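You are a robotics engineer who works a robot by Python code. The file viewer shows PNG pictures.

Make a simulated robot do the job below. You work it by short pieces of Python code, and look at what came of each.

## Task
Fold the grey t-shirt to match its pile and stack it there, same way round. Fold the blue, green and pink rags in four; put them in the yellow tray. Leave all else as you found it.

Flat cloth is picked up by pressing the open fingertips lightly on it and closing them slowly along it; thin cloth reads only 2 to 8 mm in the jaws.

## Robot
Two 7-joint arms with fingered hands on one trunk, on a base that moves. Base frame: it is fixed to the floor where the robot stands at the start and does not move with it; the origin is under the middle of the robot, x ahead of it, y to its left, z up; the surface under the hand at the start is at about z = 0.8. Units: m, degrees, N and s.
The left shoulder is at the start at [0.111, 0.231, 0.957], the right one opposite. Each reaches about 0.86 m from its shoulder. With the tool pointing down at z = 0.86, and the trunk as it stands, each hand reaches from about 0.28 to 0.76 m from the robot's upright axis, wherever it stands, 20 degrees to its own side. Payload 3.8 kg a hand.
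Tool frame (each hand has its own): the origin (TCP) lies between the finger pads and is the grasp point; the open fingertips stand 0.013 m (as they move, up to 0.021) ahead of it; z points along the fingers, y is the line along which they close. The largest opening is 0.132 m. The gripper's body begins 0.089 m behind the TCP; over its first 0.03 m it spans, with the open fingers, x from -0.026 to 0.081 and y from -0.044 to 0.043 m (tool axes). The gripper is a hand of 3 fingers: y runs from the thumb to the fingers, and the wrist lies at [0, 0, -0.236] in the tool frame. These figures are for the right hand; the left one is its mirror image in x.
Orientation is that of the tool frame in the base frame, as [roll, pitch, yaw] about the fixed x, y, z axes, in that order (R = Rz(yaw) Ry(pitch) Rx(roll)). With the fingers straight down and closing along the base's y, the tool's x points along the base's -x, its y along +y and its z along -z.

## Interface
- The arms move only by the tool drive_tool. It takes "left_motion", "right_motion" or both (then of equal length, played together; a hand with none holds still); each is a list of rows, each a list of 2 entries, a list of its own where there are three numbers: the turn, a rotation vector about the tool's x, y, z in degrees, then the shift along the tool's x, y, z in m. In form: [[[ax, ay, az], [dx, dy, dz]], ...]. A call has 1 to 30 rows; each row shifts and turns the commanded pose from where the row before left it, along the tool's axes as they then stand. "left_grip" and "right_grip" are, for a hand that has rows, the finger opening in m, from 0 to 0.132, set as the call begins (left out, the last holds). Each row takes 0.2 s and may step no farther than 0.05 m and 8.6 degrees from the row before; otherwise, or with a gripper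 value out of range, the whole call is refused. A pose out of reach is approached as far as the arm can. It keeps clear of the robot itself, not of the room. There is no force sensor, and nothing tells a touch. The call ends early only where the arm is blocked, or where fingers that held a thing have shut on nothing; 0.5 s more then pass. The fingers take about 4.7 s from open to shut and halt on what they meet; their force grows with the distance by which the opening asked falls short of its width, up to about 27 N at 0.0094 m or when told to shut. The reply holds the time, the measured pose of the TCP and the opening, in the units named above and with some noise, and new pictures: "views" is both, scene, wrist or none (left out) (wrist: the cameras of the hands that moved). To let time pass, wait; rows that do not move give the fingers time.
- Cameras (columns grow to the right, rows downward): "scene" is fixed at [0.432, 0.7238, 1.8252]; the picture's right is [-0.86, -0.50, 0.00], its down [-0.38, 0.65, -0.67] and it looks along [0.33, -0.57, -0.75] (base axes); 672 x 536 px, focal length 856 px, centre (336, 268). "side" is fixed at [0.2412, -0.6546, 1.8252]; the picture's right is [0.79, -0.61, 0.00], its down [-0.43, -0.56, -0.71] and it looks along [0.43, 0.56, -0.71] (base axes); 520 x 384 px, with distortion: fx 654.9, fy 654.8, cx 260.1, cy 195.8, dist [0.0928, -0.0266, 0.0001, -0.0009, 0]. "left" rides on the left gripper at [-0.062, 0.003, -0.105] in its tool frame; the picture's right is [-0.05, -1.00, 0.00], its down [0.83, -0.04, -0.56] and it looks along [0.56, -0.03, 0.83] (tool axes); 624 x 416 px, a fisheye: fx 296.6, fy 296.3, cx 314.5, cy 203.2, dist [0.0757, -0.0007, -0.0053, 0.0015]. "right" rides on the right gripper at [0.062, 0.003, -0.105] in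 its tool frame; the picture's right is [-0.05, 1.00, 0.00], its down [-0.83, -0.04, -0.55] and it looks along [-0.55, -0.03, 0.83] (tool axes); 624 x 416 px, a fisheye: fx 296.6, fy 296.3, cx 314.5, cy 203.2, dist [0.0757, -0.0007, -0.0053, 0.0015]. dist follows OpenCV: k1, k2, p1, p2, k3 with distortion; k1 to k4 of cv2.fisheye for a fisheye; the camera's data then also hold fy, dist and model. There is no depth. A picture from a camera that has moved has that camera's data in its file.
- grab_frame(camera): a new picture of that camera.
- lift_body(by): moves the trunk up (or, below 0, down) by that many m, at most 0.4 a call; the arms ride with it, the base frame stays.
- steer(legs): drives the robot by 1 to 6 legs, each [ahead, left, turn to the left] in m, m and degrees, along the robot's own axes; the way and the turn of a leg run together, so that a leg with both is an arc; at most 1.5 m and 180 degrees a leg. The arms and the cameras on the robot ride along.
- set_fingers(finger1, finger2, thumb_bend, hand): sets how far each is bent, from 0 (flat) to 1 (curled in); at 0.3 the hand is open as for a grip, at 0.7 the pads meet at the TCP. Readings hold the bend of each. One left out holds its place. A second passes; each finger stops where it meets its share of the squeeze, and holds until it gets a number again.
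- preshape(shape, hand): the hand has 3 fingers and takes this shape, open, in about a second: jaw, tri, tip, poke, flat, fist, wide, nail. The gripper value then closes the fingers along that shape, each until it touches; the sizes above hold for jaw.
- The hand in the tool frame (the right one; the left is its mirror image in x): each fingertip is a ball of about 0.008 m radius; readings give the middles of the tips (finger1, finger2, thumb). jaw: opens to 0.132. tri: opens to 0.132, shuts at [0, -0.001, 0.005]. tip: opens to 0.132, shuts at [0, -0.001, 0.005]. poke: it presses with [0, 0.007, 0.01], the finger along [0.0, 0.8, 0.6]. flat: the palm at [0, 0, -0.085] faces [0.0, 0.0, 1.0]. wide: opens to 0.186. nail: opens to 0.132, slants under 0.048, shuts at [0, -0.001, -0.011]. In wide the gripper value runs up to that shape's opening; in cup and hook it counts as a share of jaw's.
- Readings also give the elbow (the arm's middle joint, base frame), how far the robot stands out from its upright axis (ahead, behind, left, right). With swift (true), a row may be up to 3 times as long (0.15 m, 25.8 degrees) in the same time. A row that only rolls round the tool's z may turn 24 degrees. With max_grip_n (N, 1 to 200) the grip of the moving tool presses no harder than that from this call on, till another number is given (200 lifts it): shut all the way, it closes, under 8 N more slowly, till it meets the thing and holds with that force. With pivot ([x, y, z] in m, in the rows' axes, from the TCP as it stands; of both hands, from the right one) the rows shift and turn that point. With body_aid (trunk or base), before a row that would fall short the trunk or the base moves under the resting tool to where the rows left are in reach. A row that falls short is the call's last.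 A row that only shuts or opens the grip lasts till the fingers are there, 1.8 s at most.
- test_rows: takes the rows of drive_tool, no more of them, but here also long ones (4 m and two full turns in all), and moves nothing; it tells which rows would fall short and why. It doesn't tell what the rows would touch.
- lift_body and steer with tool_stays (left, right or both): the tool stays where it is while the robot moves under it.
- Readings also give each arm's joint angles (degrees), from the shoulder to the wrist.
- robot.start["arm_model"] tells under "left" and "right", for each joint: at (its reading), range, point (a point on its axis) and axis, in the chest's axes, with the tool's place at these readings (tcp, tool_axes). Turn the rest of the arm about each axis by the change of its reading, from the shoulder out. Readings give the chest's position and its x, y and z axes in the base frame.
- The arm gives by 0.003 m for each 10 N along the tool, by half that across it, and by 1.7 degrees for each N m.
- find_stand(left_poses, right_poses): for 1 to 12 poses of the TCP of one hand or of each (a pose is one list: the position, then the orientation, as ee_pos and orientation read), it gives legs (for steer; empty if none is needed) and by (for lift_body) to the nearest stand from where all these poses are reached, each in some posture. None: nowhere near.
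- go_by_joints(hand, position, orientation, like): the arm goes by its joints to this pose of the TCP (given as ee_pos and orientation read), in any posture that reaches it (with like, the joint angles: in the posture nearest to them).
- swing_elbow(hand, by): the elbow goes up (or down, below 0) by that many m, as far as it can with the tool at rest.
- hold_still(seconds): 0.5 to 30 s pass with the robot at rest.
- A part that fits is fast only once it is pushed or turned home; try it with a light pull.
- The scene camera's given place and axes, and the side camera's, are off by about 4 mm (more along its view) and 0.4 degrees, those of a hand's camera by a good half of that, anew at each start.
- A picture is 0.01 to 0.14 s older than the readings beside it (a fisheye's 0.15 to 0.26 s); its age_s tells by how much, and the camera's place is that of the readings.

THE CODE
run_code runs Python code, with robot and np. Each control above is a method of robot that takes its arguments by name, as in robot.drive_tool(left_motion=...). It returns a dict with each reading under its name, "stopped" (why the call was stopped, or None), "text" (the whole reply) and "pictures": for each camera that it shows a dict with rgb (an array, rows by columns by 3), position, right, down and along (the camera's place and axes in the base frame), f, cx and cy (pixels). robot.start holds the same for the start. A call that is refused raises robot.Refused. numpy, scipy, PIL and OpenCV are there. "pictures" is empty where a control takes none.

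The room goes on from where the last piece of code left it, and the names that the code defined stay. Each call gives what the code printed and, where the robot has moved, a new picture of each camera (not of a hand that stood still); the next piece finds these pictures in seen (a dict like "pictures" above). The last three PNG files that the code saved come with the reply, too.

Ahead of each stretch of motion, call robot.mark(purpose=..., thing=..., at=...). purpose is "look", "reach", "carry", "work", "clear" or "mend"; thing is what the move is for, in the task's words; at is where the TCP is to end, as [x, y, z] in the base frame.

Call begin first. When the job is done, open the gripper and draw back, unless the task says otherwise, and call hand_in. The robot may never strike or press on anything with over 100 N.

Request:
begin()

```text
The code runs in /workdir/runs/start0.
clock: 0.0
left_ee_pos: [0.4503, 0.2105, 0.9424]
left_orientation: [-179.8, -0.1, 179.9]
left_gripper_width: 0.132
left_shape: jaw
left_bend: [0.3, 0.3, 0.3]
left_fingertips: [[-0.0115, 0.0736, 0.0051], [0.0118, 0.0742, 0.0052], [0.0001, -0.0742, 0.0045]]
left_joint angles: [154.5, 82.2, -84.8, 109.5, -58.5, 102.7, -27.1]
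left_elbow: [0.298, 0.4551, 1.098]
right_ee_pos: [0.5163, -0.2, 0.9424]
right_orientation: [-180.0, 0.1, -179.8]
right_gripper_width: 0.132
right_shape: jaw
right_bend: [0.3, 0.3, 0.3]
right_fingertips: [[0.0114, 0.0737, 0.0052], [-0.0117, 0.0736, 0.0056], [0.0, -0.0743, 0.0038]]
right_joint angles: [153.7, 74.1, -89.1, 95.1, -62.3, 101.8, 144.7]
right_elbow: [0.329, -0.421, 1.104]
trunk travel left (down, up): [-0.237, 0.244]
robot x, y, heading: [0.0021, -0.0001, -0.2]
stands out: [0.57, 0.3, 0.52, 0.49]
chest position: [0.0662, -0.0, 0.9434]
chest axes: [[0.8087, 0.0, -0.5882], [0.0, 1.0, 0.0], [0.5882, 0.0, 0.8087]]
at 0 s; pictures: scene, right, left, side
```

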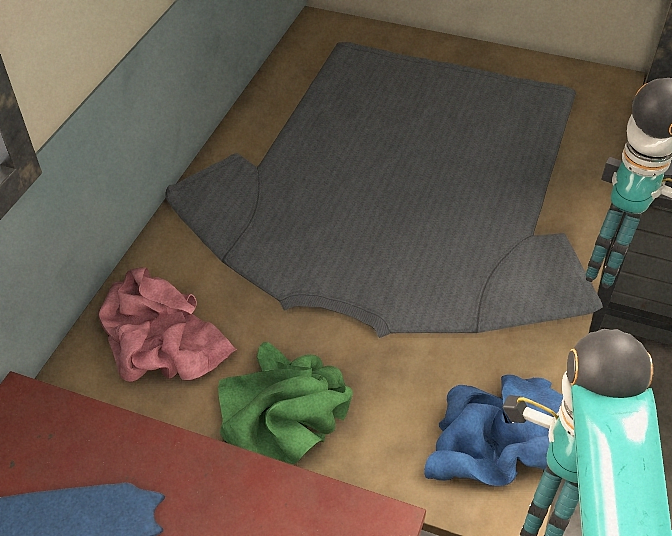

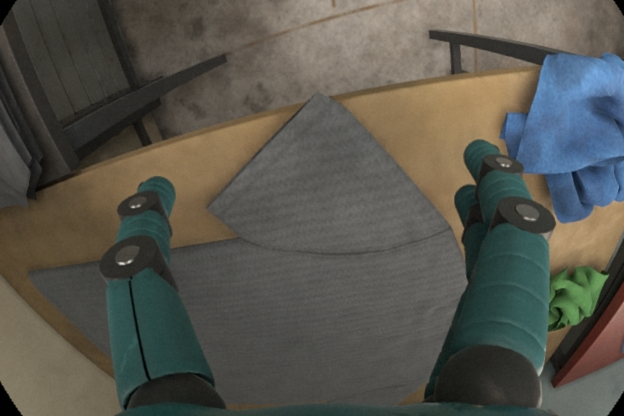

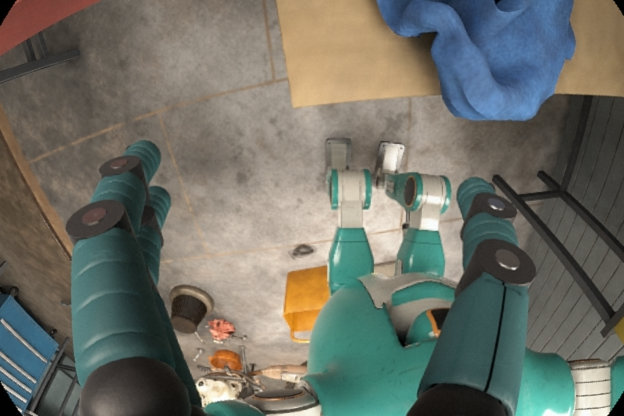

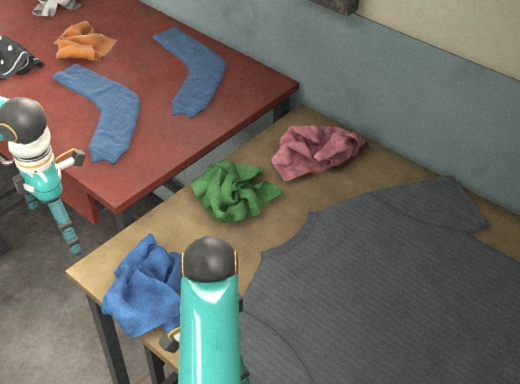

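```python
import numpy as np, cv2, os, json
from PIL import Image
print(os.getcwd(), os.listdir('.'))
st=robot.start
for k,v in st.items():
    if k not in('pictures','text'): print(k, v)
for k,p in st['pictures'].items():
    print(k,{a:(b if a!='rgb' else b.shape) for a,b in p.items()})
def save(img,name,scale=2):
    im=Image.fromarray(np.asarray(img).astype(np.uint8))
    if scale!=1: im=im.resize((int(im.width*scale),int(im.height*scale)),Image.LANCZOS)
    im.save(name)
for k in ['scene','right','left']:
    save(st['pictures'][k]['rgb'],f's_{k}.png',2)
```

```text
/workdir/runs/start0 ['now.json', '.link', '.new', '.mark', '.shown', 'printed.txt', 'pics']
stopped None
clock 0.0
left_ee_pos [0.4503, 0.2105, 0.9424]
left_orientation [-179.8, -0.1, 179.9]
left_gripper_width 0.132
left_shape jaw
left_bend [0.3, 0.3, 0.3]
left_fingertips [[-0.0115, 0.0736, 0.0051], [0.0118, 0.0742, 0.0052], [0.0001, -0.0742, 0.0045]]
left_joint angles [154.5, 82.2, -84.8, 109.5, -58.5, 102.7, -27.1]
left_elbow [0.298, 0.4551, 1.098]
right_ee_pos [0.5163, -0.2, 0.9424]
right_orientation [-180.0, 0.1, -179.8]
right_gripper_width 0.132
right_shape jaw
right_bend [0.3, 0.3, 0.3]
right_fingertips [[0.0114, 0.0737, 0.0052], [-0.0117, 0.0736, 0.0056], [0.0, -0.0743, 0.0038]]
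right_joint angles [153.7, 74.1, -89.1, 95.1, -62.3, 101.8, 144.7]
right_elbow [0.329, -0.421, 1.104]
trunk travel left (down, up) [-0.237, 0.244]
robot x, y, heading [0.0021, -0.0001, -0.2]
stands out [0.57, 0.3, 0.52, 0.49]
chest position [0.0662, -0.0, 0.9434]
chest axes [[0.8087, 0.0, -0.5882], [0.0, 1.0, 0.0], [0.5882, 0.0, 0.8087]]
arm_model {'left': {'at': [154.47, 82.2, -84.8, 109.51, -58.46, 102.73, -27.15], 'range': [[-66.0, 170.0], [-23.0, 147.0], [-147.0, 147.0], [2.0, 144.0], [-164.0, 164.0], [-115.0, 115.0], [-172.0, 172.0]], 'point': [[0.02, 0.1739, 0.0], [0.0288, 0.2314, 0.0371], [0.0464, 0.3043, 0.0982], [0.0966, 0.4549, 0.2613], [0.1265, 0.3868, 0.3277], [0.1728, 0.2111, 0.4168], [0.2051, 0.2109, 0.3722]], 'axis': [[0.0, -0.9553, -0.2955], [-0.9023, -0.1274, 0.4118], [-0.1821, -0.7532, -0.6321], [0.934, 0.0684, -0.3506], [-0.2289, 0.8682, -0.4403], [0.7223, 0.4547, 0.5211], [-0.5862, 0.0026, 0.8102]], 'slides': [False, False, False, False, False, False, False], 'tcp': [0.3114, 0.2105, 0.2253], 'tool_axes': [[-0.8102, 0.0018, -0.5862], [0.003, 1.0, -0.0011], [0.5862, -0.0026, -0.8102]]}, 'right': {'at': [153.69, 74.1, -89.09, 95.07, -62.29, 101.85, 144.7], 'range': [[-66.0, 170.0], [-23.0, 147.0], [-147.0, 147.0], [2.0, 144.0], [-164.0, 164.0], [-115.0, 115.0], [-172.0, 172.0]], 'point': [[0.02, -0.1739, 0.0], [0.029, -0.2315, 0.037], [0.0524, -0.2949, 0.1061], [0.1176, -0.4208, 0.2842], [0.1575, -0.362, 0.3541], [0.2251, -0.2, 0.4548], [0.2575, -0.2, 0.4103]], 'axis': [[0.0, -0.9553, 0.2955], [0.8964, -0.131, -0.4234], [0.242, -0.6557, 0.7152], [-0.9022, 0.1191, 0.4145], [0.3342, 0.8005, 0.4975], [-0.6608, 0.5754, -0.4819], [0.5891, -0.0002, -0.8081]], 'slides': [False, False, False, False, False, False, False], 'tcp': [0.3644, -0.2, 0.2638], 'tool_axes':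 [[-0.808, -0.003, -0.5891], [-0.0023, 1.0, -0.002], [0.5891, -0.0002, -0.8081]]}}
scene {'position': array([0.432 , 0.7238, 1.8252]), 'right': array([-0.8645, -0.5026,  0.    ]), 'down': array([-0.3753,  0.6456, -0.6651]), 'along': array([ 0.3342, -0.575 , -0.7468]), 'f': 856.0, 'cx': 336.0, 'cy': 268.0, 'age_s': 0.063, 'rgb': (536, 672, 3)}
right {'position': array([ 0.454 , -0.1965,  1.047 ]), 'right': array([ 5.010e-02,  9.987e-01, -4.000e-04]), 'down': array([ 0.8299, -0.0415,  0.5564]), 'along': array([ 0.5556, -0.0281, -0.8309]), 'f': 296.6, 'cx': 314.5, 'cy': 203.2, 'fy': 296.3, 'dist': array([ 0.0757, -0.0007, -0.0053,  0.0015]), 'model': 'fisheye', 'age_s': 0.193, 'rgb': (416, 624, 3)}
left {'position': array([0.5129, 0.2136, 1.0473]), 'right': array([ 0.0489, -0.9989,  0.0028]), 'down': array([-0.8295, -0.039 ,  0.5572]), 'along': array([-0.5564, -0.0296, -0.8303]), 'f': 296.6, 'cx': 314.5, 'cy': 203.2, 'fy': 296.3, 'dist': array([ 0.0757, -0.0007, -0.0053,  0.0015]), 'model': 'fisheye', 'age_s': 0.261, 'rgb': (416, 624, 3)}
side {'position': array([ 0.2412, -0.6546,  1.8252]), 'right': array([ 0.7894, -0.6139,  0.    ]), 'down': array([-0.4339, -0.5578, -0.7075]), 'along': array([ 0.4344,  0.5585, -0.7067]), 'f': 654.9, 'cx': 260.1, 'cy': 195.8, 'fy': 654.8, 'dist': array([ 0.0928, -0.0266,  0.0001, -0.0009,  0.    ]), 'model': 'radial', 'age_s': 0.075, 'rgb': (384, 520, 3)}
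at 0 s; pictures: s_scene.png, s_right.png, s_left.png
```

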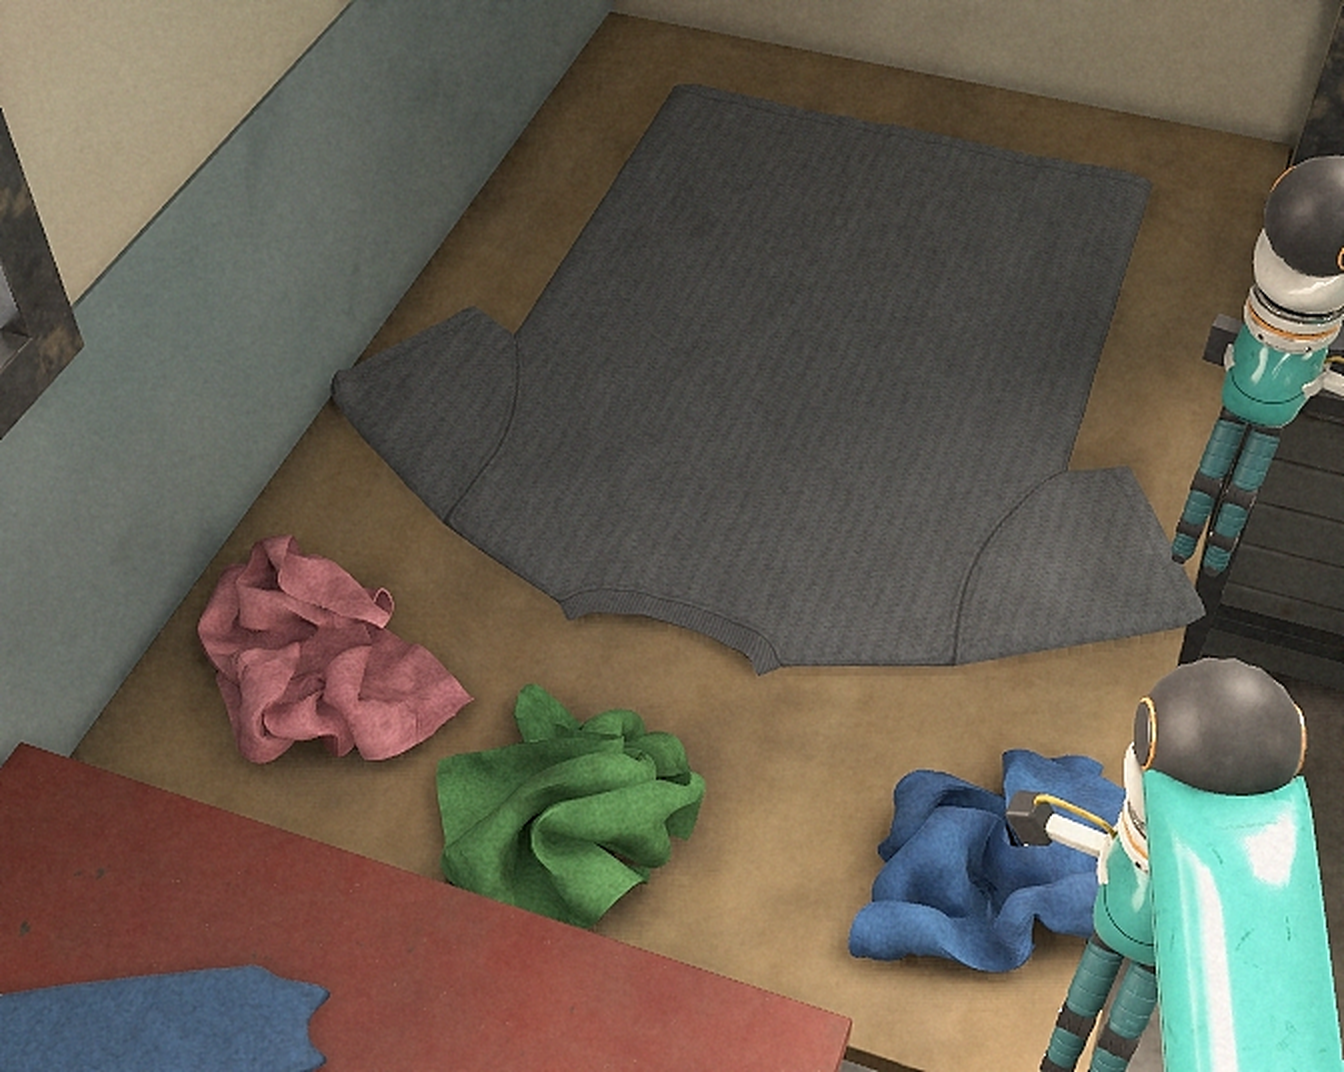

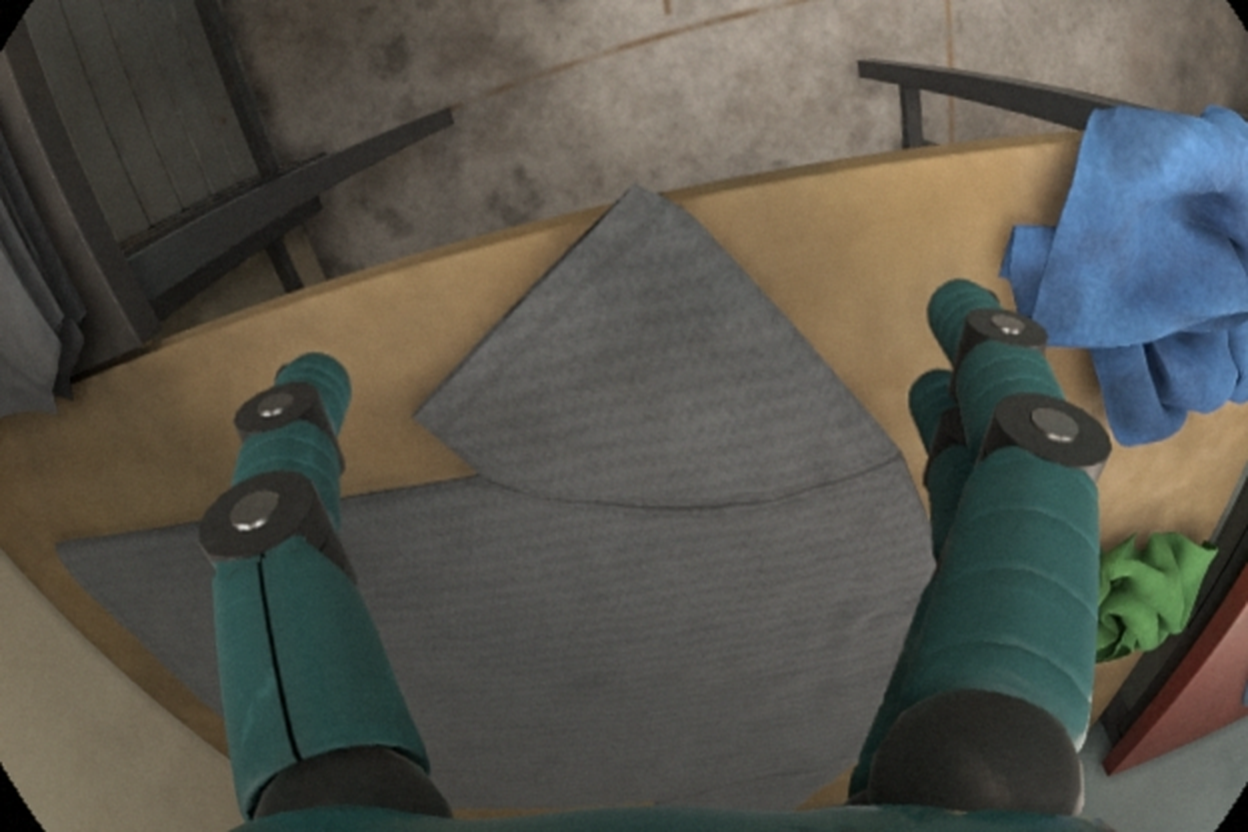

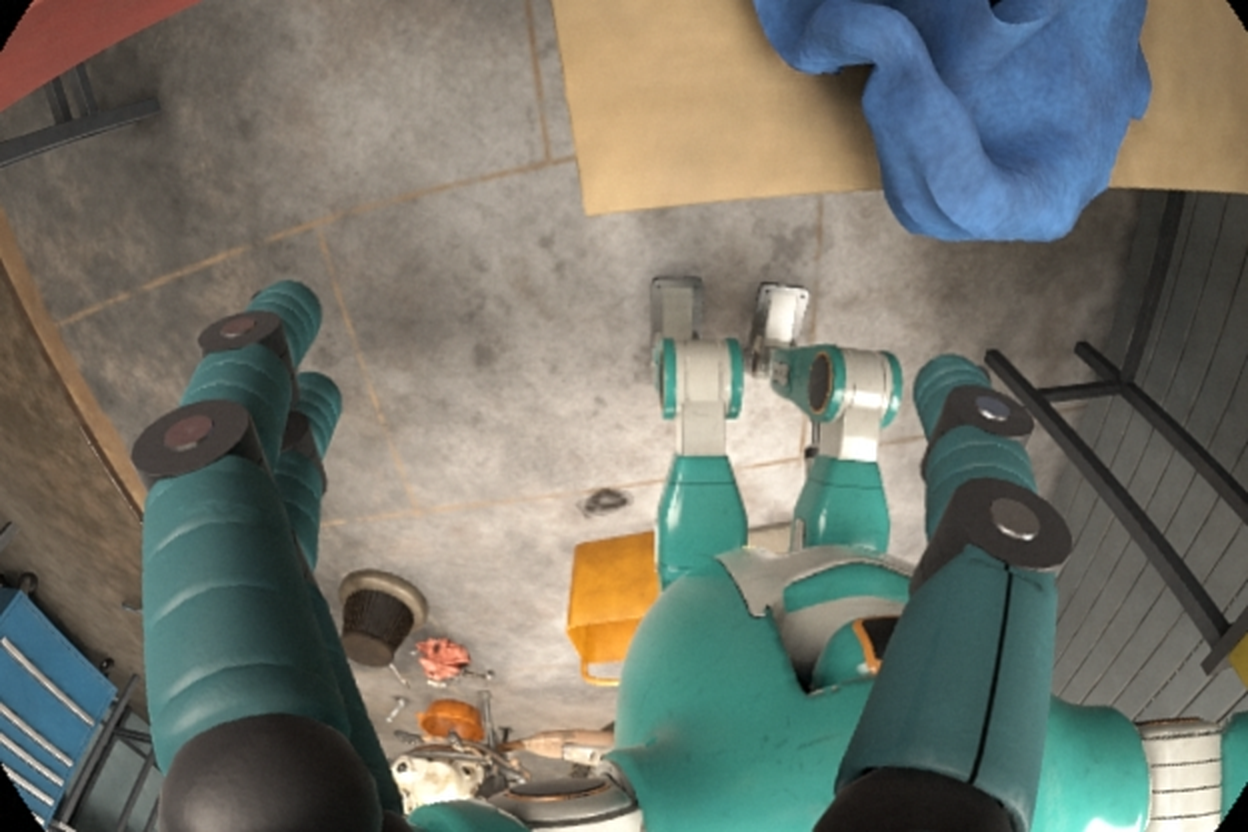

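```python
from scipy.spatial.transform import Rotation as Rot
def proj(cam,P):
    P=np.asarray(P,float); d=P-np.asarray(cam['position'])
    x=d@np.asarray(cam['right']); y=d@np.asarray(cam['down']); z=d@np.asarray(cam['along'])
    fx=cam['f']; fy=cam.get('fy',fx); m=cam.get('model')
    if m=='fisheye':
        r=np.hypot(x,y); th=np.arctan2(r,z); k=cam['dist']
        td=th*(1+k[0]*th**2+k[1]*th**4+k[2]*th**6+k[3]*th**8)
        s=td/np.maximum(r,1e-9); u=fx*x*s+cam['cx']; v=fy*y*s+cam['cy']
        bad=th>1.45
    else:
        zz=np.where(z>1e-3,z,1e-3); a=x/zz;b=y/zz
        bad=z<=1e-3
        if m=='radial':
            k1,k2,p1,p2,k3=cam['dist']; r2=a*a+b*b; bad=bad|(r2>1)
            g=1+k1*r2+k2*r2**2+k3*r2**3
            a,b=a*g+2*p1*a*b+p2*(r2+2*a*a), b*g+p1*(r2+2*b*b)+2*p2*a*b
        u=fx*a+cam['cx']; v=fy*b+cam['cy']
    u=np.where(bad,-1e4,u); v=np.where(bad,-1e4,v)
    return np.stack([u,v],-1)
def ray(cam,u,v):
    fx=cam['f']; fy=cam.get('fy',fx); m=cam.get('model')
    a=(u-cam['cx'])/fx; b=(v-cam['cy'])/fy
    if m=='fisheye':
        td=np.hypot(a,b); k=cam['dist']; th=td
        for _ in range(30):
            f=th*(1+k[0]*th**2+k[1]*th**4+k[2]*th**6+k[3]*th**8)-td
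            df=1+3*k[0]*th**2+5*k[1]*th**4+7*k[2]*th**6+9*k[3]*th**8
            th=th-f/df
        s=np.sin(th)/max(td,1e-9); d=np.array([a*s,b*s,np.cos(th)])
    elif m=='radial':
        K=np.array([[fx,0,cam['cx']],[0,fy,cam['cy']],[0,0,1]])
        q=cv2.undistortPoints(np.array([[[u,v]]],float),K,np.array(cam['dist']))[0,0]; d=np.array([q[0],q[1],1])
    else: d=np.array([a,b,1])
    w=d[0]*np.asarray(cam['right'])+d[1]*np.asarray(cam['down'])+d[2]*np.asarray(cam['along'])
    return w/np.linalg.norm(w)
def bp(cam,u,v,z=0.8):
    w=ray(cam,u,v); p=np.asarray(cam['position']); return p+w*(z-p[2])/w[2]
def tri(*obs):
    A=np.zeros((3,3));b=np.zeros(3)
    for cam,u,v in obs:
        w=ray(cam,u,v);M=np.eye(3)-np.outer(w,w);A+=M;b+=M@np.asarray(cam['position'])
    P=np.linalg.solve(A,b)
    e=[np.linalg.norm(np.cross(P-np.asarray(c['position']),ray(c,u,v))) for c,u,v in obs]
    return P,np.round(e,4)
def top(cam,xr,yr,z=0.8,res=0.001,grid=0.1,gain=1.0):
    # image: up=+x, left=+y
    xs=np.arange(xr[1],xr[0],-res); ys=np.arange(yr[1],yr[0],-res)
    X,Y=np.meshgrid(xs,ys,indexing='ij')
    uv=proj(cam,np.stack([X,Y,np.full_like(X,z)],-1)).astype(np.float32)
    im=cv2.remap(np.ascontiguousarray(cam['rgb']),uv[...,0],uv[...,1],cv2.INTER_CUBIC)
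    im=np.clip(im.astype(float)*gain,0,255).astype(np.uint8)
    if grid:
        ov=im.copy()
        for x in np.arange(np.ceil(xr[0]/grid)*grid,xr[1],grid):
            r=int(round((xr[1]-x)/res)); cv2.line(ov,(0,r),(im.shape[1],r),(255,255,0),1)
        for y in np.arange(np.ceil(yr[0]/grid)*grid,yr[1],grid):
            c=int(round((yr[1]-y)/res)); cv2.line(ov,(c,0),(c,im.shape[0]),(255,255,0),1)
        im=cv2.addWeighted(im,0.75,ov,0.25,0)
        for x in np.arange(np.ceil(xr[0]/grid)*grid,xr[1],grid):
            r=int(round((xr[1]-x)/res)); cv2.putText(im,f'{x:.2f}',(2,r-2),0,0.42,(255,255,255),1,cv2.LINE_AA)
        for y in np.arange(np.ceil(yr[0]/grid)*grid,yr[1],grid):
            c=int(round((yr[1]-y)/res)); cv2.putText(im,f'{y:.2f}',(c+2,12),0,0.42,(255,255,255),1,cv2.LINE_AA)
    return im
P0=st['pictures']
save(top(P0['scene'],(0.3,1.5),(-0.95,0.45),res=0.00125,gain=1.3),'t_scene.png',1)
save(top(P0['side'],(0.3,1.5),(-0.6,1.0),res=0.00125,gain=1.3),'t_side.png',1)
save(top(P0['right'],(0.1,1.4),(-1.3,0.4),res=0.0015,gain=1.3),'t_right.png',1)
print(tri((P0['scene'],381,337),(P0['side'],262,252)))
print(tri((P0['scene'],285,309),(P0['side'],310,212)))
print(tri((P0['scene'],601,308),(P0['right'],319,92)))
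print(tri((P0['scene'],565,233),(P0['right'],207,207)))
print(tri((P0['scene'],576,92),(P0['right'],28,272)))
print(tri((P0['scene'],236,153),(P0['side'],488,227)))
print(tri((P0['scene'],425,509),(P0['side'],115,206)))
```

```text
(array([0.76677047, 0.02142848, 0.80482098]), array([0.005, 0.005]))
(array([0.91906571, 0.04721128, 0.80326498]), array([0.0041, 0.0041]))
(array([ 0.50163728, -0.19468292,  0.80741106]), array([0.0056, 0.0056]))
(array([ 0.59846631, -0.302513  ,  0.82519093]), array([0.0032, 0.0032]))
(array([ 0.70977382, -0.66203319,  0.82546286]), array([0.0032, 0.0032]))
(array([ 1.18636709, -0.21253312,  0.80473852]), array([0.0005, 0.0005]))
(array([0.5780382 , 0.26403542, 0.86281528]), array([0.0032, 0.0032]))
at 0 s; pictures: t_scene.png, t_side.png, t_right.png
```

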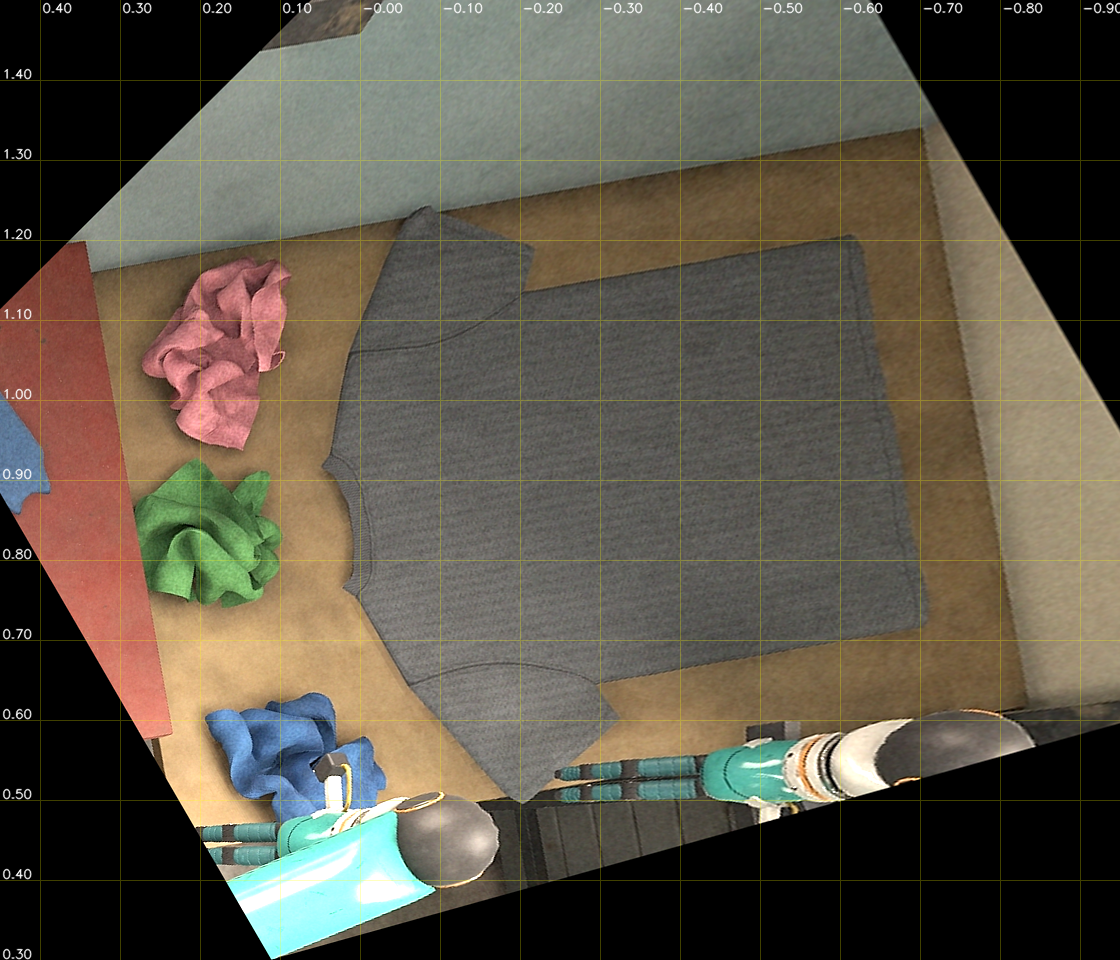

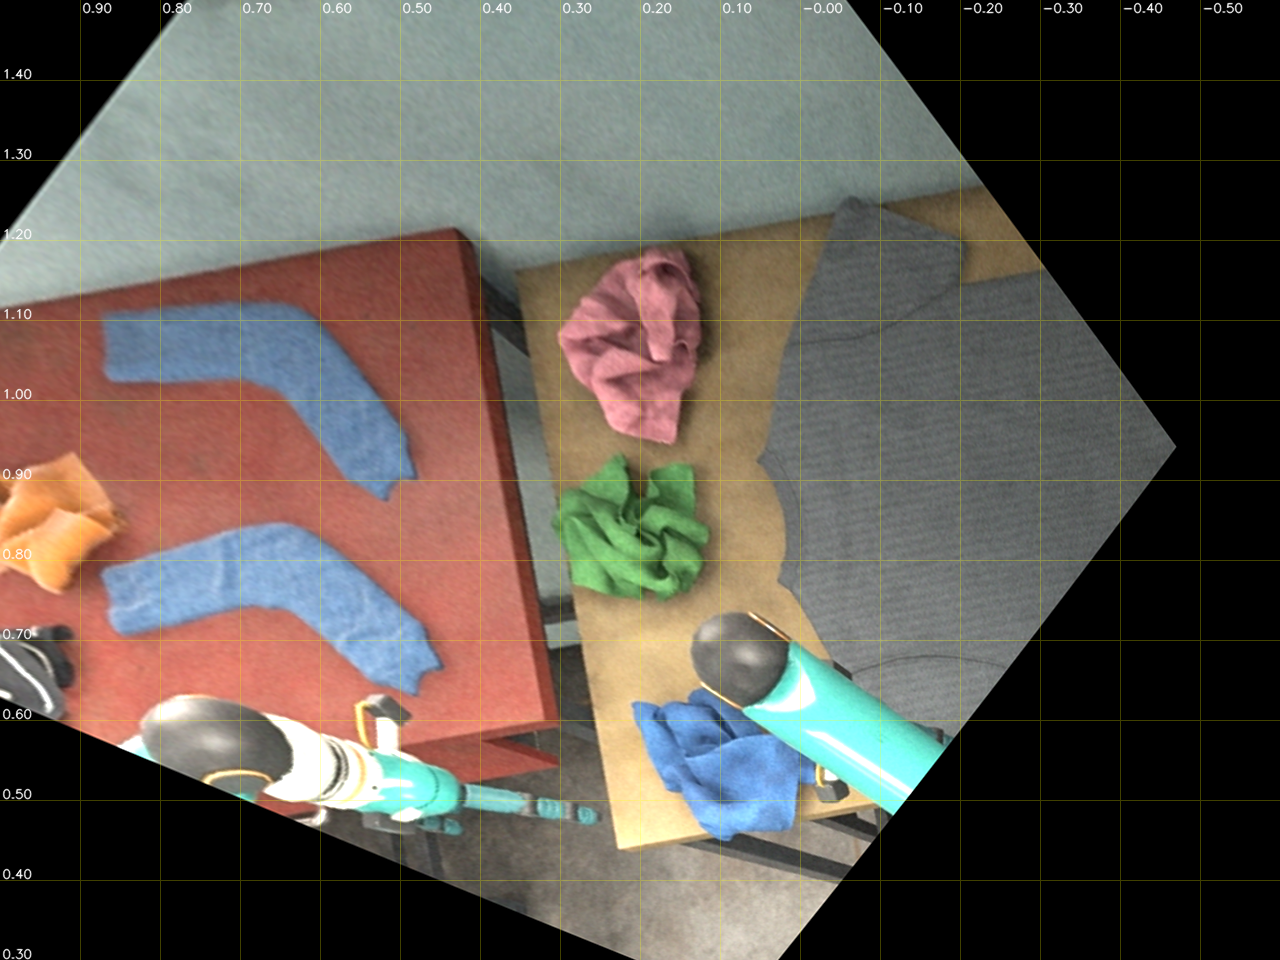

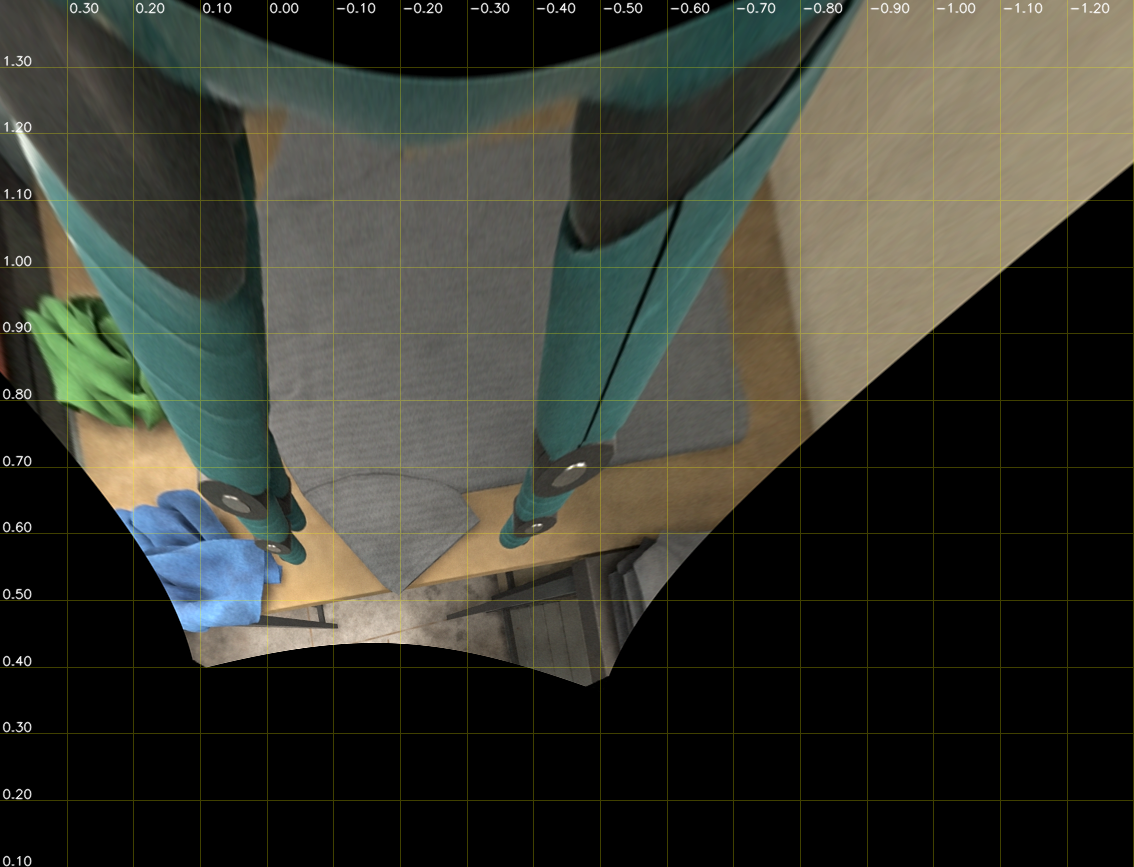

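```python
def crop(cam,x0,y0,x1,y1,s=4,gamma=1.0):
    im=np.asarray(cam['rgb'] if isinstance(cam,dict) else cam)[y0:y1,x0:x1].astype(float)
    im=(255*(im/255)**gamma).astype(np.uint8)
    return cv2.resize(im,None,fx=s,fy=s,interpolation=cv2.INTER_CUBIC)
save(crop(P0['right'],0,0,260,300,3.5,0.6),'a.png',1)
save(crop(P0['left'],440,60,624,416,3,0.7),'b.png',1)
save(crop(P0['scene'],520,0,672,380,3,0.6),'c.png',1)
print(open('now.json').read()[:1500]); print(os.listdir('pics'))
print([m for m in dir(robot) if not m.startswith('_')])
```

```text
{"scene": "pics/001_scene", "right": "pics/001_right", "left": "pics/001_left", "side": "pics/001_side"}
['001_scene.png', '001_right.png', '000_scene.png', '000_left.json', '001_right.json', '000_left.png', '000_scene.json', '001_side.png', '001_side.json', '000_right.png', '001_left.png', '001_left.json', '000_side.json', '001_scene.json', '000_right.json', '000_side.png']
['Refused', 'start']
at 0 s; pictures: a.png, b.png, c.png
```

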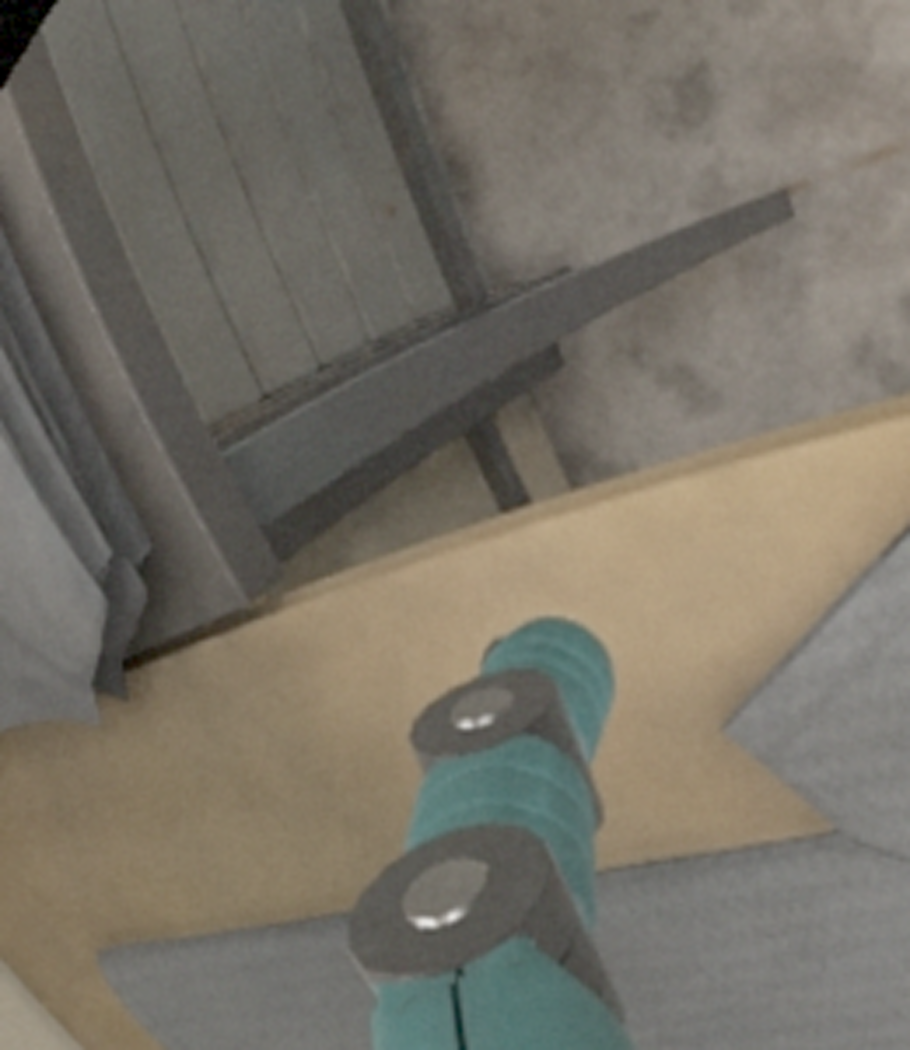

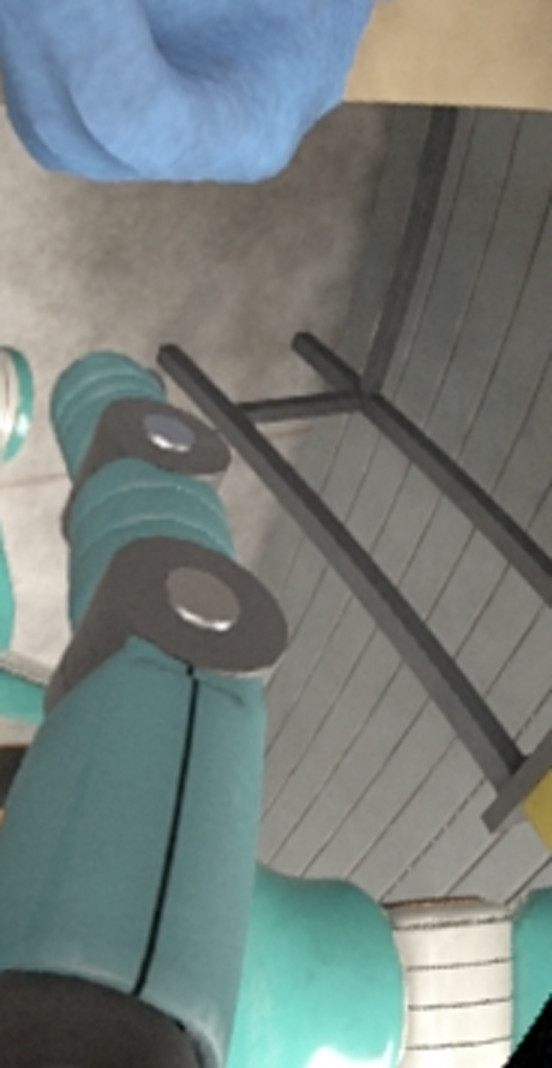

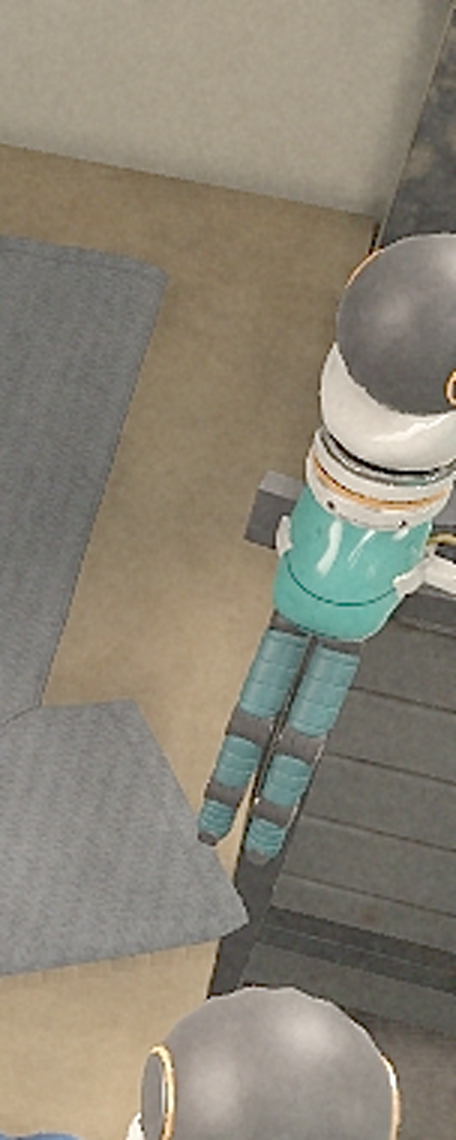

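```python
from scipy.optimize import least_squares
def RE(e): return Rot.from_euler('xyz',e,degrees=True).as_matrix()
def ER(R): return Rot.from_matrix(R).as_euler('xyz',degrees=True)
def Rz(a): return Rot.from_euler('z',a,degrees=True).as_matrix()
def Ry(a): return Rot.from_euler('y',a,degrees=True).as_matrix()
def Rx(a): return Rot.from_euler('x',a,degrees=True).as_matrix()
RD=np.diag([-1.,1,-1])
AM=st['arm_model']
def fk(hand,q,chest):
    m=AM[hand]; R=np.eye(3); t=np.zeros(3); pts=[]
    for i in range(7):
        a=np.array(m['axis'][i]);a=a/np.linalg.norm(a); p=np.array(m['point'][i])
        pts.append(R@p+t)
        Ri=Rot.from_rotvec(a*np.radians(q[i]-m['at'][i])).as_matrix()
        t=R@(p-Ri@p)+t; R=R@Ri
    P=R@np.array(m['tcp'])+t; T=R@np.array(m['tool_axes']).T
    cp,cR=chest
    return cR@P+cp, cR@T, np.array(pts)@cR.T+cp
def chest_of(r): return (np.array(r['chest position']),np.array(r['chest axes']).T)
S={'last':st}
for h in('left','right'):
    p,R,pts=fk(h,st[h+'_joint angles'],chest_of(st)); print(p,ER(R)); print(pts.round(3))
def ik(hand,p,R,chest,q0,margin=3,w=0.0005):
    rg=np.array(AM[hand]['range']); lo=rg[:,0]+margin; hi=rg[:,1]-margin
    q0=np.clip(q0,lo+1e-3,hi-1e-3)
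    def f(q):
        pp,RR,_=fk(hand,q,chest)
        return np.r_[(pp-p)*10,Rot.from_matrix(RR@R.T).as_rotvec()*2,w*np.radians(q-q0)*10]
    s=least_squares(f,q0,bounds=(lo,hi),x_scale=30,max_nfev=60)
    pp,RR,pts=fk(hand,s.x,chest)
    return s.x,np.linalg.norm(pp-p),np.degrees(np.linalg.norm(Rot.from_matrix(RR@R.T).as_rotvec())),pts
def pose(hand,r=None):
    r=r or S['last']; return np.array(r[hand+'_ee_pos']),RE(r[hand+'_orientation'])
def nrows(a,b,v=0.045,w=8.0):
    return max(1,int(np.ceil(max(np.linalg.norm(b[0]-a[0])/v,np.degrees(np.linalg.norm(Rot.from_matrix(a[1].T@b[1]).as_rotvec()))/w)-1e-9)))
def interp(a,b,n):
    rv=Rot.from_matrix(a[1].T@b[1]).as_rotvec()
    return [(a[0]+(b[0]-a[0])*k/n,a[1]@Rot.from_rotvec(rv*k/n).as_matrix()) for k in range(1,n+1)]
def torows(a,poses):
    rows=[]
    for b in poses:
        rows.append([np.degrees(Rot.from_matrix(a[1].T@b[1]).as_rotvec()).round(4).tolist(),(a[1].T@(b[0]-a[0])).round(6).tolist()]); a=b
    return rows
def path(a,wps,v=0.045,w=8.0):
    out=[]
    for b in wps:
        b=(np.array(b[0],float),b[1]); out+=interp(a,b,nrows(a,b,v,w)); a=b
    return out
a=pose('right')
for yaw,p in [(-60,[0.42,-0.42,1.12]),(-80,[0.36,-0.45,1.12]),(-70,[0.36,-0.48,1.1])]:
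    b=(np.array(p),Rz(yaw)@RD)
    q,e,er,pts=ik('right',*b,chest_of(st),st['right_joint angles']); print(q.round(0),e,er,pts[3])
    print(robot.test_rows(right_motion=torows(a,path(a,[b])))['text'])
```

```text
[0.45078674 0.21042519 0.94264054] [-1.79829877e+02 -6.54877325e-02  1.79957353e+02]
[[0.082 0.174 0.932]
 [0.111 0.231 0.956]
 [0.161 0.304 0.996]
 [0.298 0.455 1.098]
 [0.361 0.387 1.134]
 [0.451 0.211 1.179]
 [0.451 0.211 1.124]]
[ 0.51609903 -0.19982508  0.94234916] [ 1.79997246e+02  9.98344749e-02 -1.79805070e+02]
[[ 0.082 -0.174  0.932]
 [ 0.111 -0.231  0.956]
 [ 0.171 -0.295  0.998]
 [ 0.328 -0.421  1.104]
 [ 0.402 -0.362  1.137]
 [ 0.516 -0.2    1.179]
 [ 0.516 -0.2    1.124]]
[167. 107. -81.  90. -68. 112. 169.] 0.06496180181591736 25.820050888116587 [ 0.185761   -0.52881813  1.06098858]
right hand would fall short: row 4, 5, 6, 7, 8 (row 4: joint 1, 6 at its end (1 is at the shoulder); short by 0.008 m and 1.0 degrees; the last pose is in reach with the trunk moved by 0.05 m; with body_aid the robot looks for a place from which the rows are in reach)
right fingertips at the last pose, as now bent (base frame): [[0.478, -0.373, 1.115], [0.49, -0.393, 1.115], [0.355, -0.457, 1.116]]
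[ 61. 144.  -6.  77. -42. 112. 169.] 0.0226416636218252 8.117197176041099 [ 0.09056866 -0.45322626  1.17238747]
right hand would fall short: row 5, 6, 7, 8, 9, 10, 11 (row 5: joint 1, 6, 7 at its end (1 is at the shoulder); short by 0.01 m and 2.0 degrees; the last pose is in reach with the trunk moved by 0.05 m; with body_aid the robot looks for a place from which the rows are in reach)
right fingertips at the last pose, as now bent (base frame): [[0.431, -0.425, 1.115], [0.435, -0.449, 1.115], [0.286, -0.463, 1.116]]
[ 62. 144. -10.  78. -45. 112. 159.] 0.01349149828074756 4.660812597468512 [ 0.08920609 -0.45527213  1.17053396]
right hand would fall short: row 4, 5, 6, 7, 8, 9 (row 4: joint 1, 6 at its end (1 is at the shoulder); short by 0.004 m and 1.0 degrees; another posture of the arm reaches the last pose; with body_aid the robot looks for a place from which the rows are in reach)
right fingertips at the last pose, as now bent (base frame): [[0.425, -0.443, 1.095], [0.433, -0.466, 1.095], [0.289, -0.505, 1.096]]
at 0 s; pictures: scene, side
```

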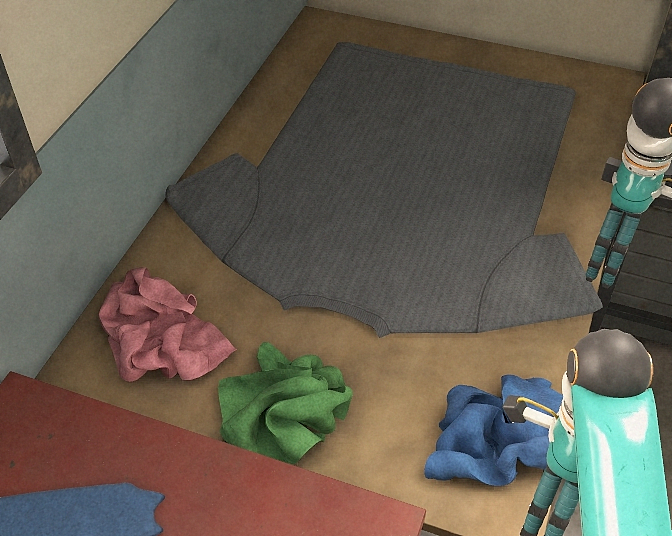

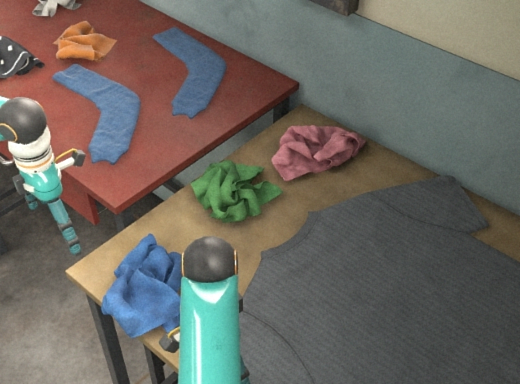

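```python
# camera mount in tool frame
def mount(hand,r):
    p,R=pose(hand,r); c=r['pictures'][hand]
    return R.T@(np.array(c['position'])-p), R.T@np.array([c['right'],c['down'],c['along']]).T
MT={h:mount(h,st) for h in('left','right')}
print(MT)
def vcam(hand,p,R):
    c=dict(P0[hand]); c['position']=p+R@MT[hand][0]; M=R@MT[hand][1]; c['right'],c['down'],c['along']=M.T; return c
a=pose('right')
res=[]
for cp in [(0.40,-0.45,1.25),(0.36,-0.48,1.25),(0.40,-0.50,1.22)]:
  cp=np.array(cp); tgt=np.array([0.30,-0.72,0.83]); al=tgt-cp; al/=np.linalg.norm(al)
  r0=np.cross(al,[0,0,1.]); r0/=np.linalg.norm(r0); d0=np.cross(al,r0)
  for roll in range(0,360,20):
    c,s=np.cos(np.radians(roll)),np.sin(np.radians(roll))
    M=np.array([c*r0+s*d0,-s*r0+c*d0,al]).T; R=M@MT['right'][1].T; p=cp-R@MT['right'][0]
    ang=np.degrees(np.linalg.norm(Rot.from_matrix(a[1].T@R).as_rotvec()))
    if ang>130: continue
    q,e,er,pts=ik('right',p,R,chest_of(st),st['right_joint angles'])
    print(cp,roll,round(ang),p.round(3),ER(R).round(0),q.round(0),round(e,3),round(er,1),pts[3].round(2))
```

```text
{'left': (array([-0.06241131,  0.00284268, -0.10501965]), array([[-5.06383700e-02,  8.30401902e-01,  5.54897497e-01],
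       [-9.98817129e-01, -4.23873789e-02, -2.76691965e-02],
       [ 5.98141087e-04, -5.55606948e-01,  8.31371393e-01]])), 'right': (array([ 0.06210475,  0.00371745, -0.10470855]), array([[-5.35850286e-02, -8.30719919e-01, -5.54047488e-01],
       [ 9.98519034e-01, -4.43966388e-02, -3.00392347e-02],
       [ 4.93524222e-04, -5.54950966e-01,  8.31868262e-01]]))}
[ 0.4  -0.45  1.25] 0 96 [ 0.375 -0.52   1.153] [ 172.  -68. -102.] [  53.  144.    0.  102. -103.  112.    9.] 0.054 19.5 [ 0.11 -0.45  1.18]
[ 0.4  -0.45  1.25] 20 81 [ 0.373 -0.519  1.153] [-160.  -65. -144.] [  49.  144.   -0.   97. -100.  112.   27.] 0.074 25.5 [ 0.13 -0.44  1.18]
[ 0.4  -0.45  1.25] 40 68 [ 0.371 -0.517  1.153] [-144.  -57. -174.] [ 162.   55. -144.    5. -119.  112.   -2.] 0.149 8.9 [ 0.36 -0.34  1.13]
[ 0.4  -0.45  1.25] 60 58 [ 0.37  -0.515  1.152] [-140.  -46.  165.] [ 163.   57. -144.    5. -118.  112.   16.] 0.153 18.3 [ 0.36 -0.34  1.13]
[ 0.4  -0.45  1.25] 80 54 [ 0.37  -0.513  1.15 ] [-140.  -35.  149.] [ 164.   58. -144.    5. -113.  112.   35.] 0.156 26.8 [ 0.35 -0.35  1.14]
[ 0.4  -0.45  1.25] 100 56 [ 0.37  -0.512  1.149] [-144.  -24.  135.] [167. 109. -91.  88. -76. 112. 144.] 0.171 58.9 [ 0.18 -0.53  1.05]
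[ 0.4  -0.45  1.25] 120 64 [ 0.372 -0.51   1.148] [-151.  -14.  120.] [ 49. 144.  -6.  73. -53. 112. 136.] 0.083 30.0 [ 0.13 -0.45  1.18]
[ 0.4  -0.45  1.25] 140 77 [ 0.373 -0.509  1.147] [-159.   -7.  105.] [ 51. 144.  -7.  70. -48. 112. 155.] 0.065 24.4 [ 0.12 -0.45  1.18]
[ 0.4  -0.45  1.25] 160 91 [ 0.375 -0.509  1.146] [-169.   -1.   89.] [ 53. 144.  -7.  66. -46. 112. 169.] 0.047 17.7 [ 0.12 -0.45  1.18]
[ 0.4  -0.45  1.25] 180 107 [ 0.378 -0.509  1.146] [-180.    1.   73.] [ 49. 144.  -8.  56. -45. 112. 169.] 0.045 16.0 [ 0.13 -0.45  1.18]
[ 0.4  -0.45  1.25] 200 124 [ 0.38  -0.51   1.146] [169.  -0.  56.] [ 44. 144.  -8.  43. -43. 112. 169.] 0.064 21.5 [ 0.14 -0.44  1.18]
[ 0.4  -0.45  1.25] 320 130 [ 0.379 -0.52   1.152] [138. -53. -38.] [ 61. 144.   3. 107. -99. 112. -25.] 0.015 5.8 [ 0.09 -0.45  1.18]
[ 0.4  -0.45  1.25] 340 113 [ 0.377 -0.52   1.153] [148. -63. -64.] [  57.  144.    1.  106. -102.  112.   -8.] 0.034 12.7 [ 0.1  -0.45  1.18]
[ 0.36 -0.48  1.25] 0 98 [ 0.344 -0.545  1.148] [174. -64. -97.] [  64.  144.   -7.  105. -102.  112.    4.] 0.042 13.4 [ 0.08 -0.46  1.17]
[ 0.36 -0.48  1.25] 20 82 [ 0.342 -0.545  1.148] [-164.  -62. -134.] [  58.  144.   -7.   99. -100.  112.   21.] 0.062 19.1 [ 0.1  -0.45  1.17]
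[ 0.36 -0.48  1.25] 40 67 [ 0.34  -0.543  1.148] [-151.  -55. -163.] [ 52. 144.  -7.  92. -95. 112.  39.] 0.08 23.7 [ 0.12 -0.45  1.18]
[ 0.36 -0.48  1.25] 60 56 [ 0.339 -0.541  1.147] [-145.  -45.  176.] [ 49. 144.  -7.  85. -87. 112.  58.] 0.093 27.2 [ 0.13 -0.45  1.18]
[ 0.36 -0.48  1.25] 80 49 [ 0.339 -0.54   1.146] [-145.  -35.  158.] [ 48. 144.  -9.  80. -77. 112.  79.] 0.098 29.4 [ 0.13 -0.45  1.18]
[ 0.36 -0.48  1.25] 100 50 [ 0.339 -0.538  1.145] [-148.  -26.  142.] [ 50. 144. -11.  76. -66. 112. 102.] 0.095 29.7 [ 0.12 -0.45  1.18]
[ 0.36 -0.48  1.25] 120 57 [ 0.34  -0.536  1.144] [-154.  -17.  127.] [ 54. 144. -13.  73. -57. 112. 123.] 0.084 27.7 [ 0.11 -0.45  1.17]
[ 0.36 -0.48  1.25] 140 70 [ 0.342 -0.535  1.143] [-161.  -10.  112.] [ 57. 144. -15.  70. -50. 112. 144.] 0.069 23.5 [ 0.1  -0.45  1.17]
[ 0.36 -0.48  1.25] 160 85 [ 0.344 -0.534  1.142] [-170.   -5.   96.] [ 61. 144. -15.  68. -47. 112. 162.] 0.05 17.7 [ 0.09 -0.46  1.17]
[ 0.36 -0.48  1.25] 180 101 [ 0.346 -0.534  1.142] [180.  -3.  79.] [ 60. 144. -16.  61. -45. 112. 169.] 0.037 12.1 [ 0.1  -0.46  1.17]
[ 0.36 -0.48  1.25] 200 118 [ 0.348 -0.535  1.142] [170.  -4.  62.] [ 54. 144. -17.  49. -41. 112. 169.] 0.049 15.1 [ 0.11 -0.45  1.17]
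[ 0.36 -0.48  1.25] 340 115 [ 0.346 -0.545  1.148] [154. -60. -62.] [  69.  144.   -7.  109. -101.  112.  -13.] 0.022 7.2 [ 0.07 -0.46  1.16]
[ 0.4  -0.5   1.22] 0 92 [ 0.372 -0.563  1.12 ] [ 173.  -65. -107.] [  48.  144.   -5.   97. -100.  112.   13.] 0.042 13.3 [ 0.13 -0.44  1.18]
[ 0.4  -0.5   1.22] 20 77 [ 0.37  -0.562  1.12 ] [-163.  -63. -146.] [ 159.   59. -144.    5. -115.  112.  -14.] 0.131 2.4 [ 0.36 -0.36  1.11]
[ 0.4  -0.5   1.22] 40 65 [ 0.368 -0.561  1.119] [-149.  -56. -175.] [ 158.   61. -144.    5. -115.  112.    2.] 0.133 7.6 [ 0.36 -0.37  1.11]
[ 0.4  -0.5   1.22] 60 56 [ 0.367 -0.559  1.118] [-143.  -46.  164.] [ 159.   62. -144.    5. -113.  112.   20.] 0.137 16.9 [ 0.36 -0.37  1.11]
[ 0.4  -0.5   1.22] 80 53 [ 0.367 -0.557  1.117] [-143.  -35.  147.] [ 161.   64. -144.    5. -108.  112.   40.] 0.14 25.1 [ 0.35 -0.38  1.12]
[ 0.4  -0.5   1.22] 100 57 [ 0.368 -0.555  1.116] [-147.  -25.  131.] [ 40. 144. -11.  69. -61. 112. 109.] 0.081 27.6 [ 0.15 -0.44  1.17]
[ 0.4  -0.5   1.22] 120 67 [ 0.369 -0.554  1.115] [-153.  -16.  117.] [ 43. 144. -13.  66. -52. 112. 130.] 0.069 24.6 [ 0.14 -0.45  1.17]
[ 0.4  -0.5   1.22] 140 80 [ 0.371 -0.553  1.114] [-160.   -9.  101.] [ 47. 144. -14.  63. -47. 112. 149.] 0.053 19.6 [ 0.13 -0.45  1.17]
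[ 0.4  -0.5   1.22] 160 95 [ 0.373 -0.553  1.114] [-170.   -4.   85.] [ 49. 144. -15.  60. -44. 112. 166.] 0.034 13.1 [ 0.13 -0.45  1.17]
[ 0.4  -0.5   1.22] 180 112 [ 0.375 -0.553  1.113] [180.  -2.  69.] [ 45. 144. -16.  50. -41. 112. 169.] 0.03 9.6 [ 0.14 -0.45  1.17]
[ 0.4  -0.5   1.22] 200 129 [ 0.377 -0.554  1.113] [169.  -3.  52.] [ 37. 144. -18.  36. -33. 112. 169.] 0.053 15.7 [ 0.16 -0.44  1.17]
[ 0.4  -0.5   1.22] 320 125 [ 0.376 -0.564  1.119] [142. -52. -45.] [ 59. 144.  -4. 105. -99. 112. -21.] 0.002 0.7 [ 0.1  -0.45  1.17]
[ 0.4  -0.5   1.22] 340 108 [ 0.374 -0.564  1.12 ] [152. -61. -71.] [  54.  144.   -5.  102. -101.  112.   -4.] 0.022 7.1 [ 0.11 -0.45  1.18]
at 0 s; pictures: none, as the robot has not moved
```

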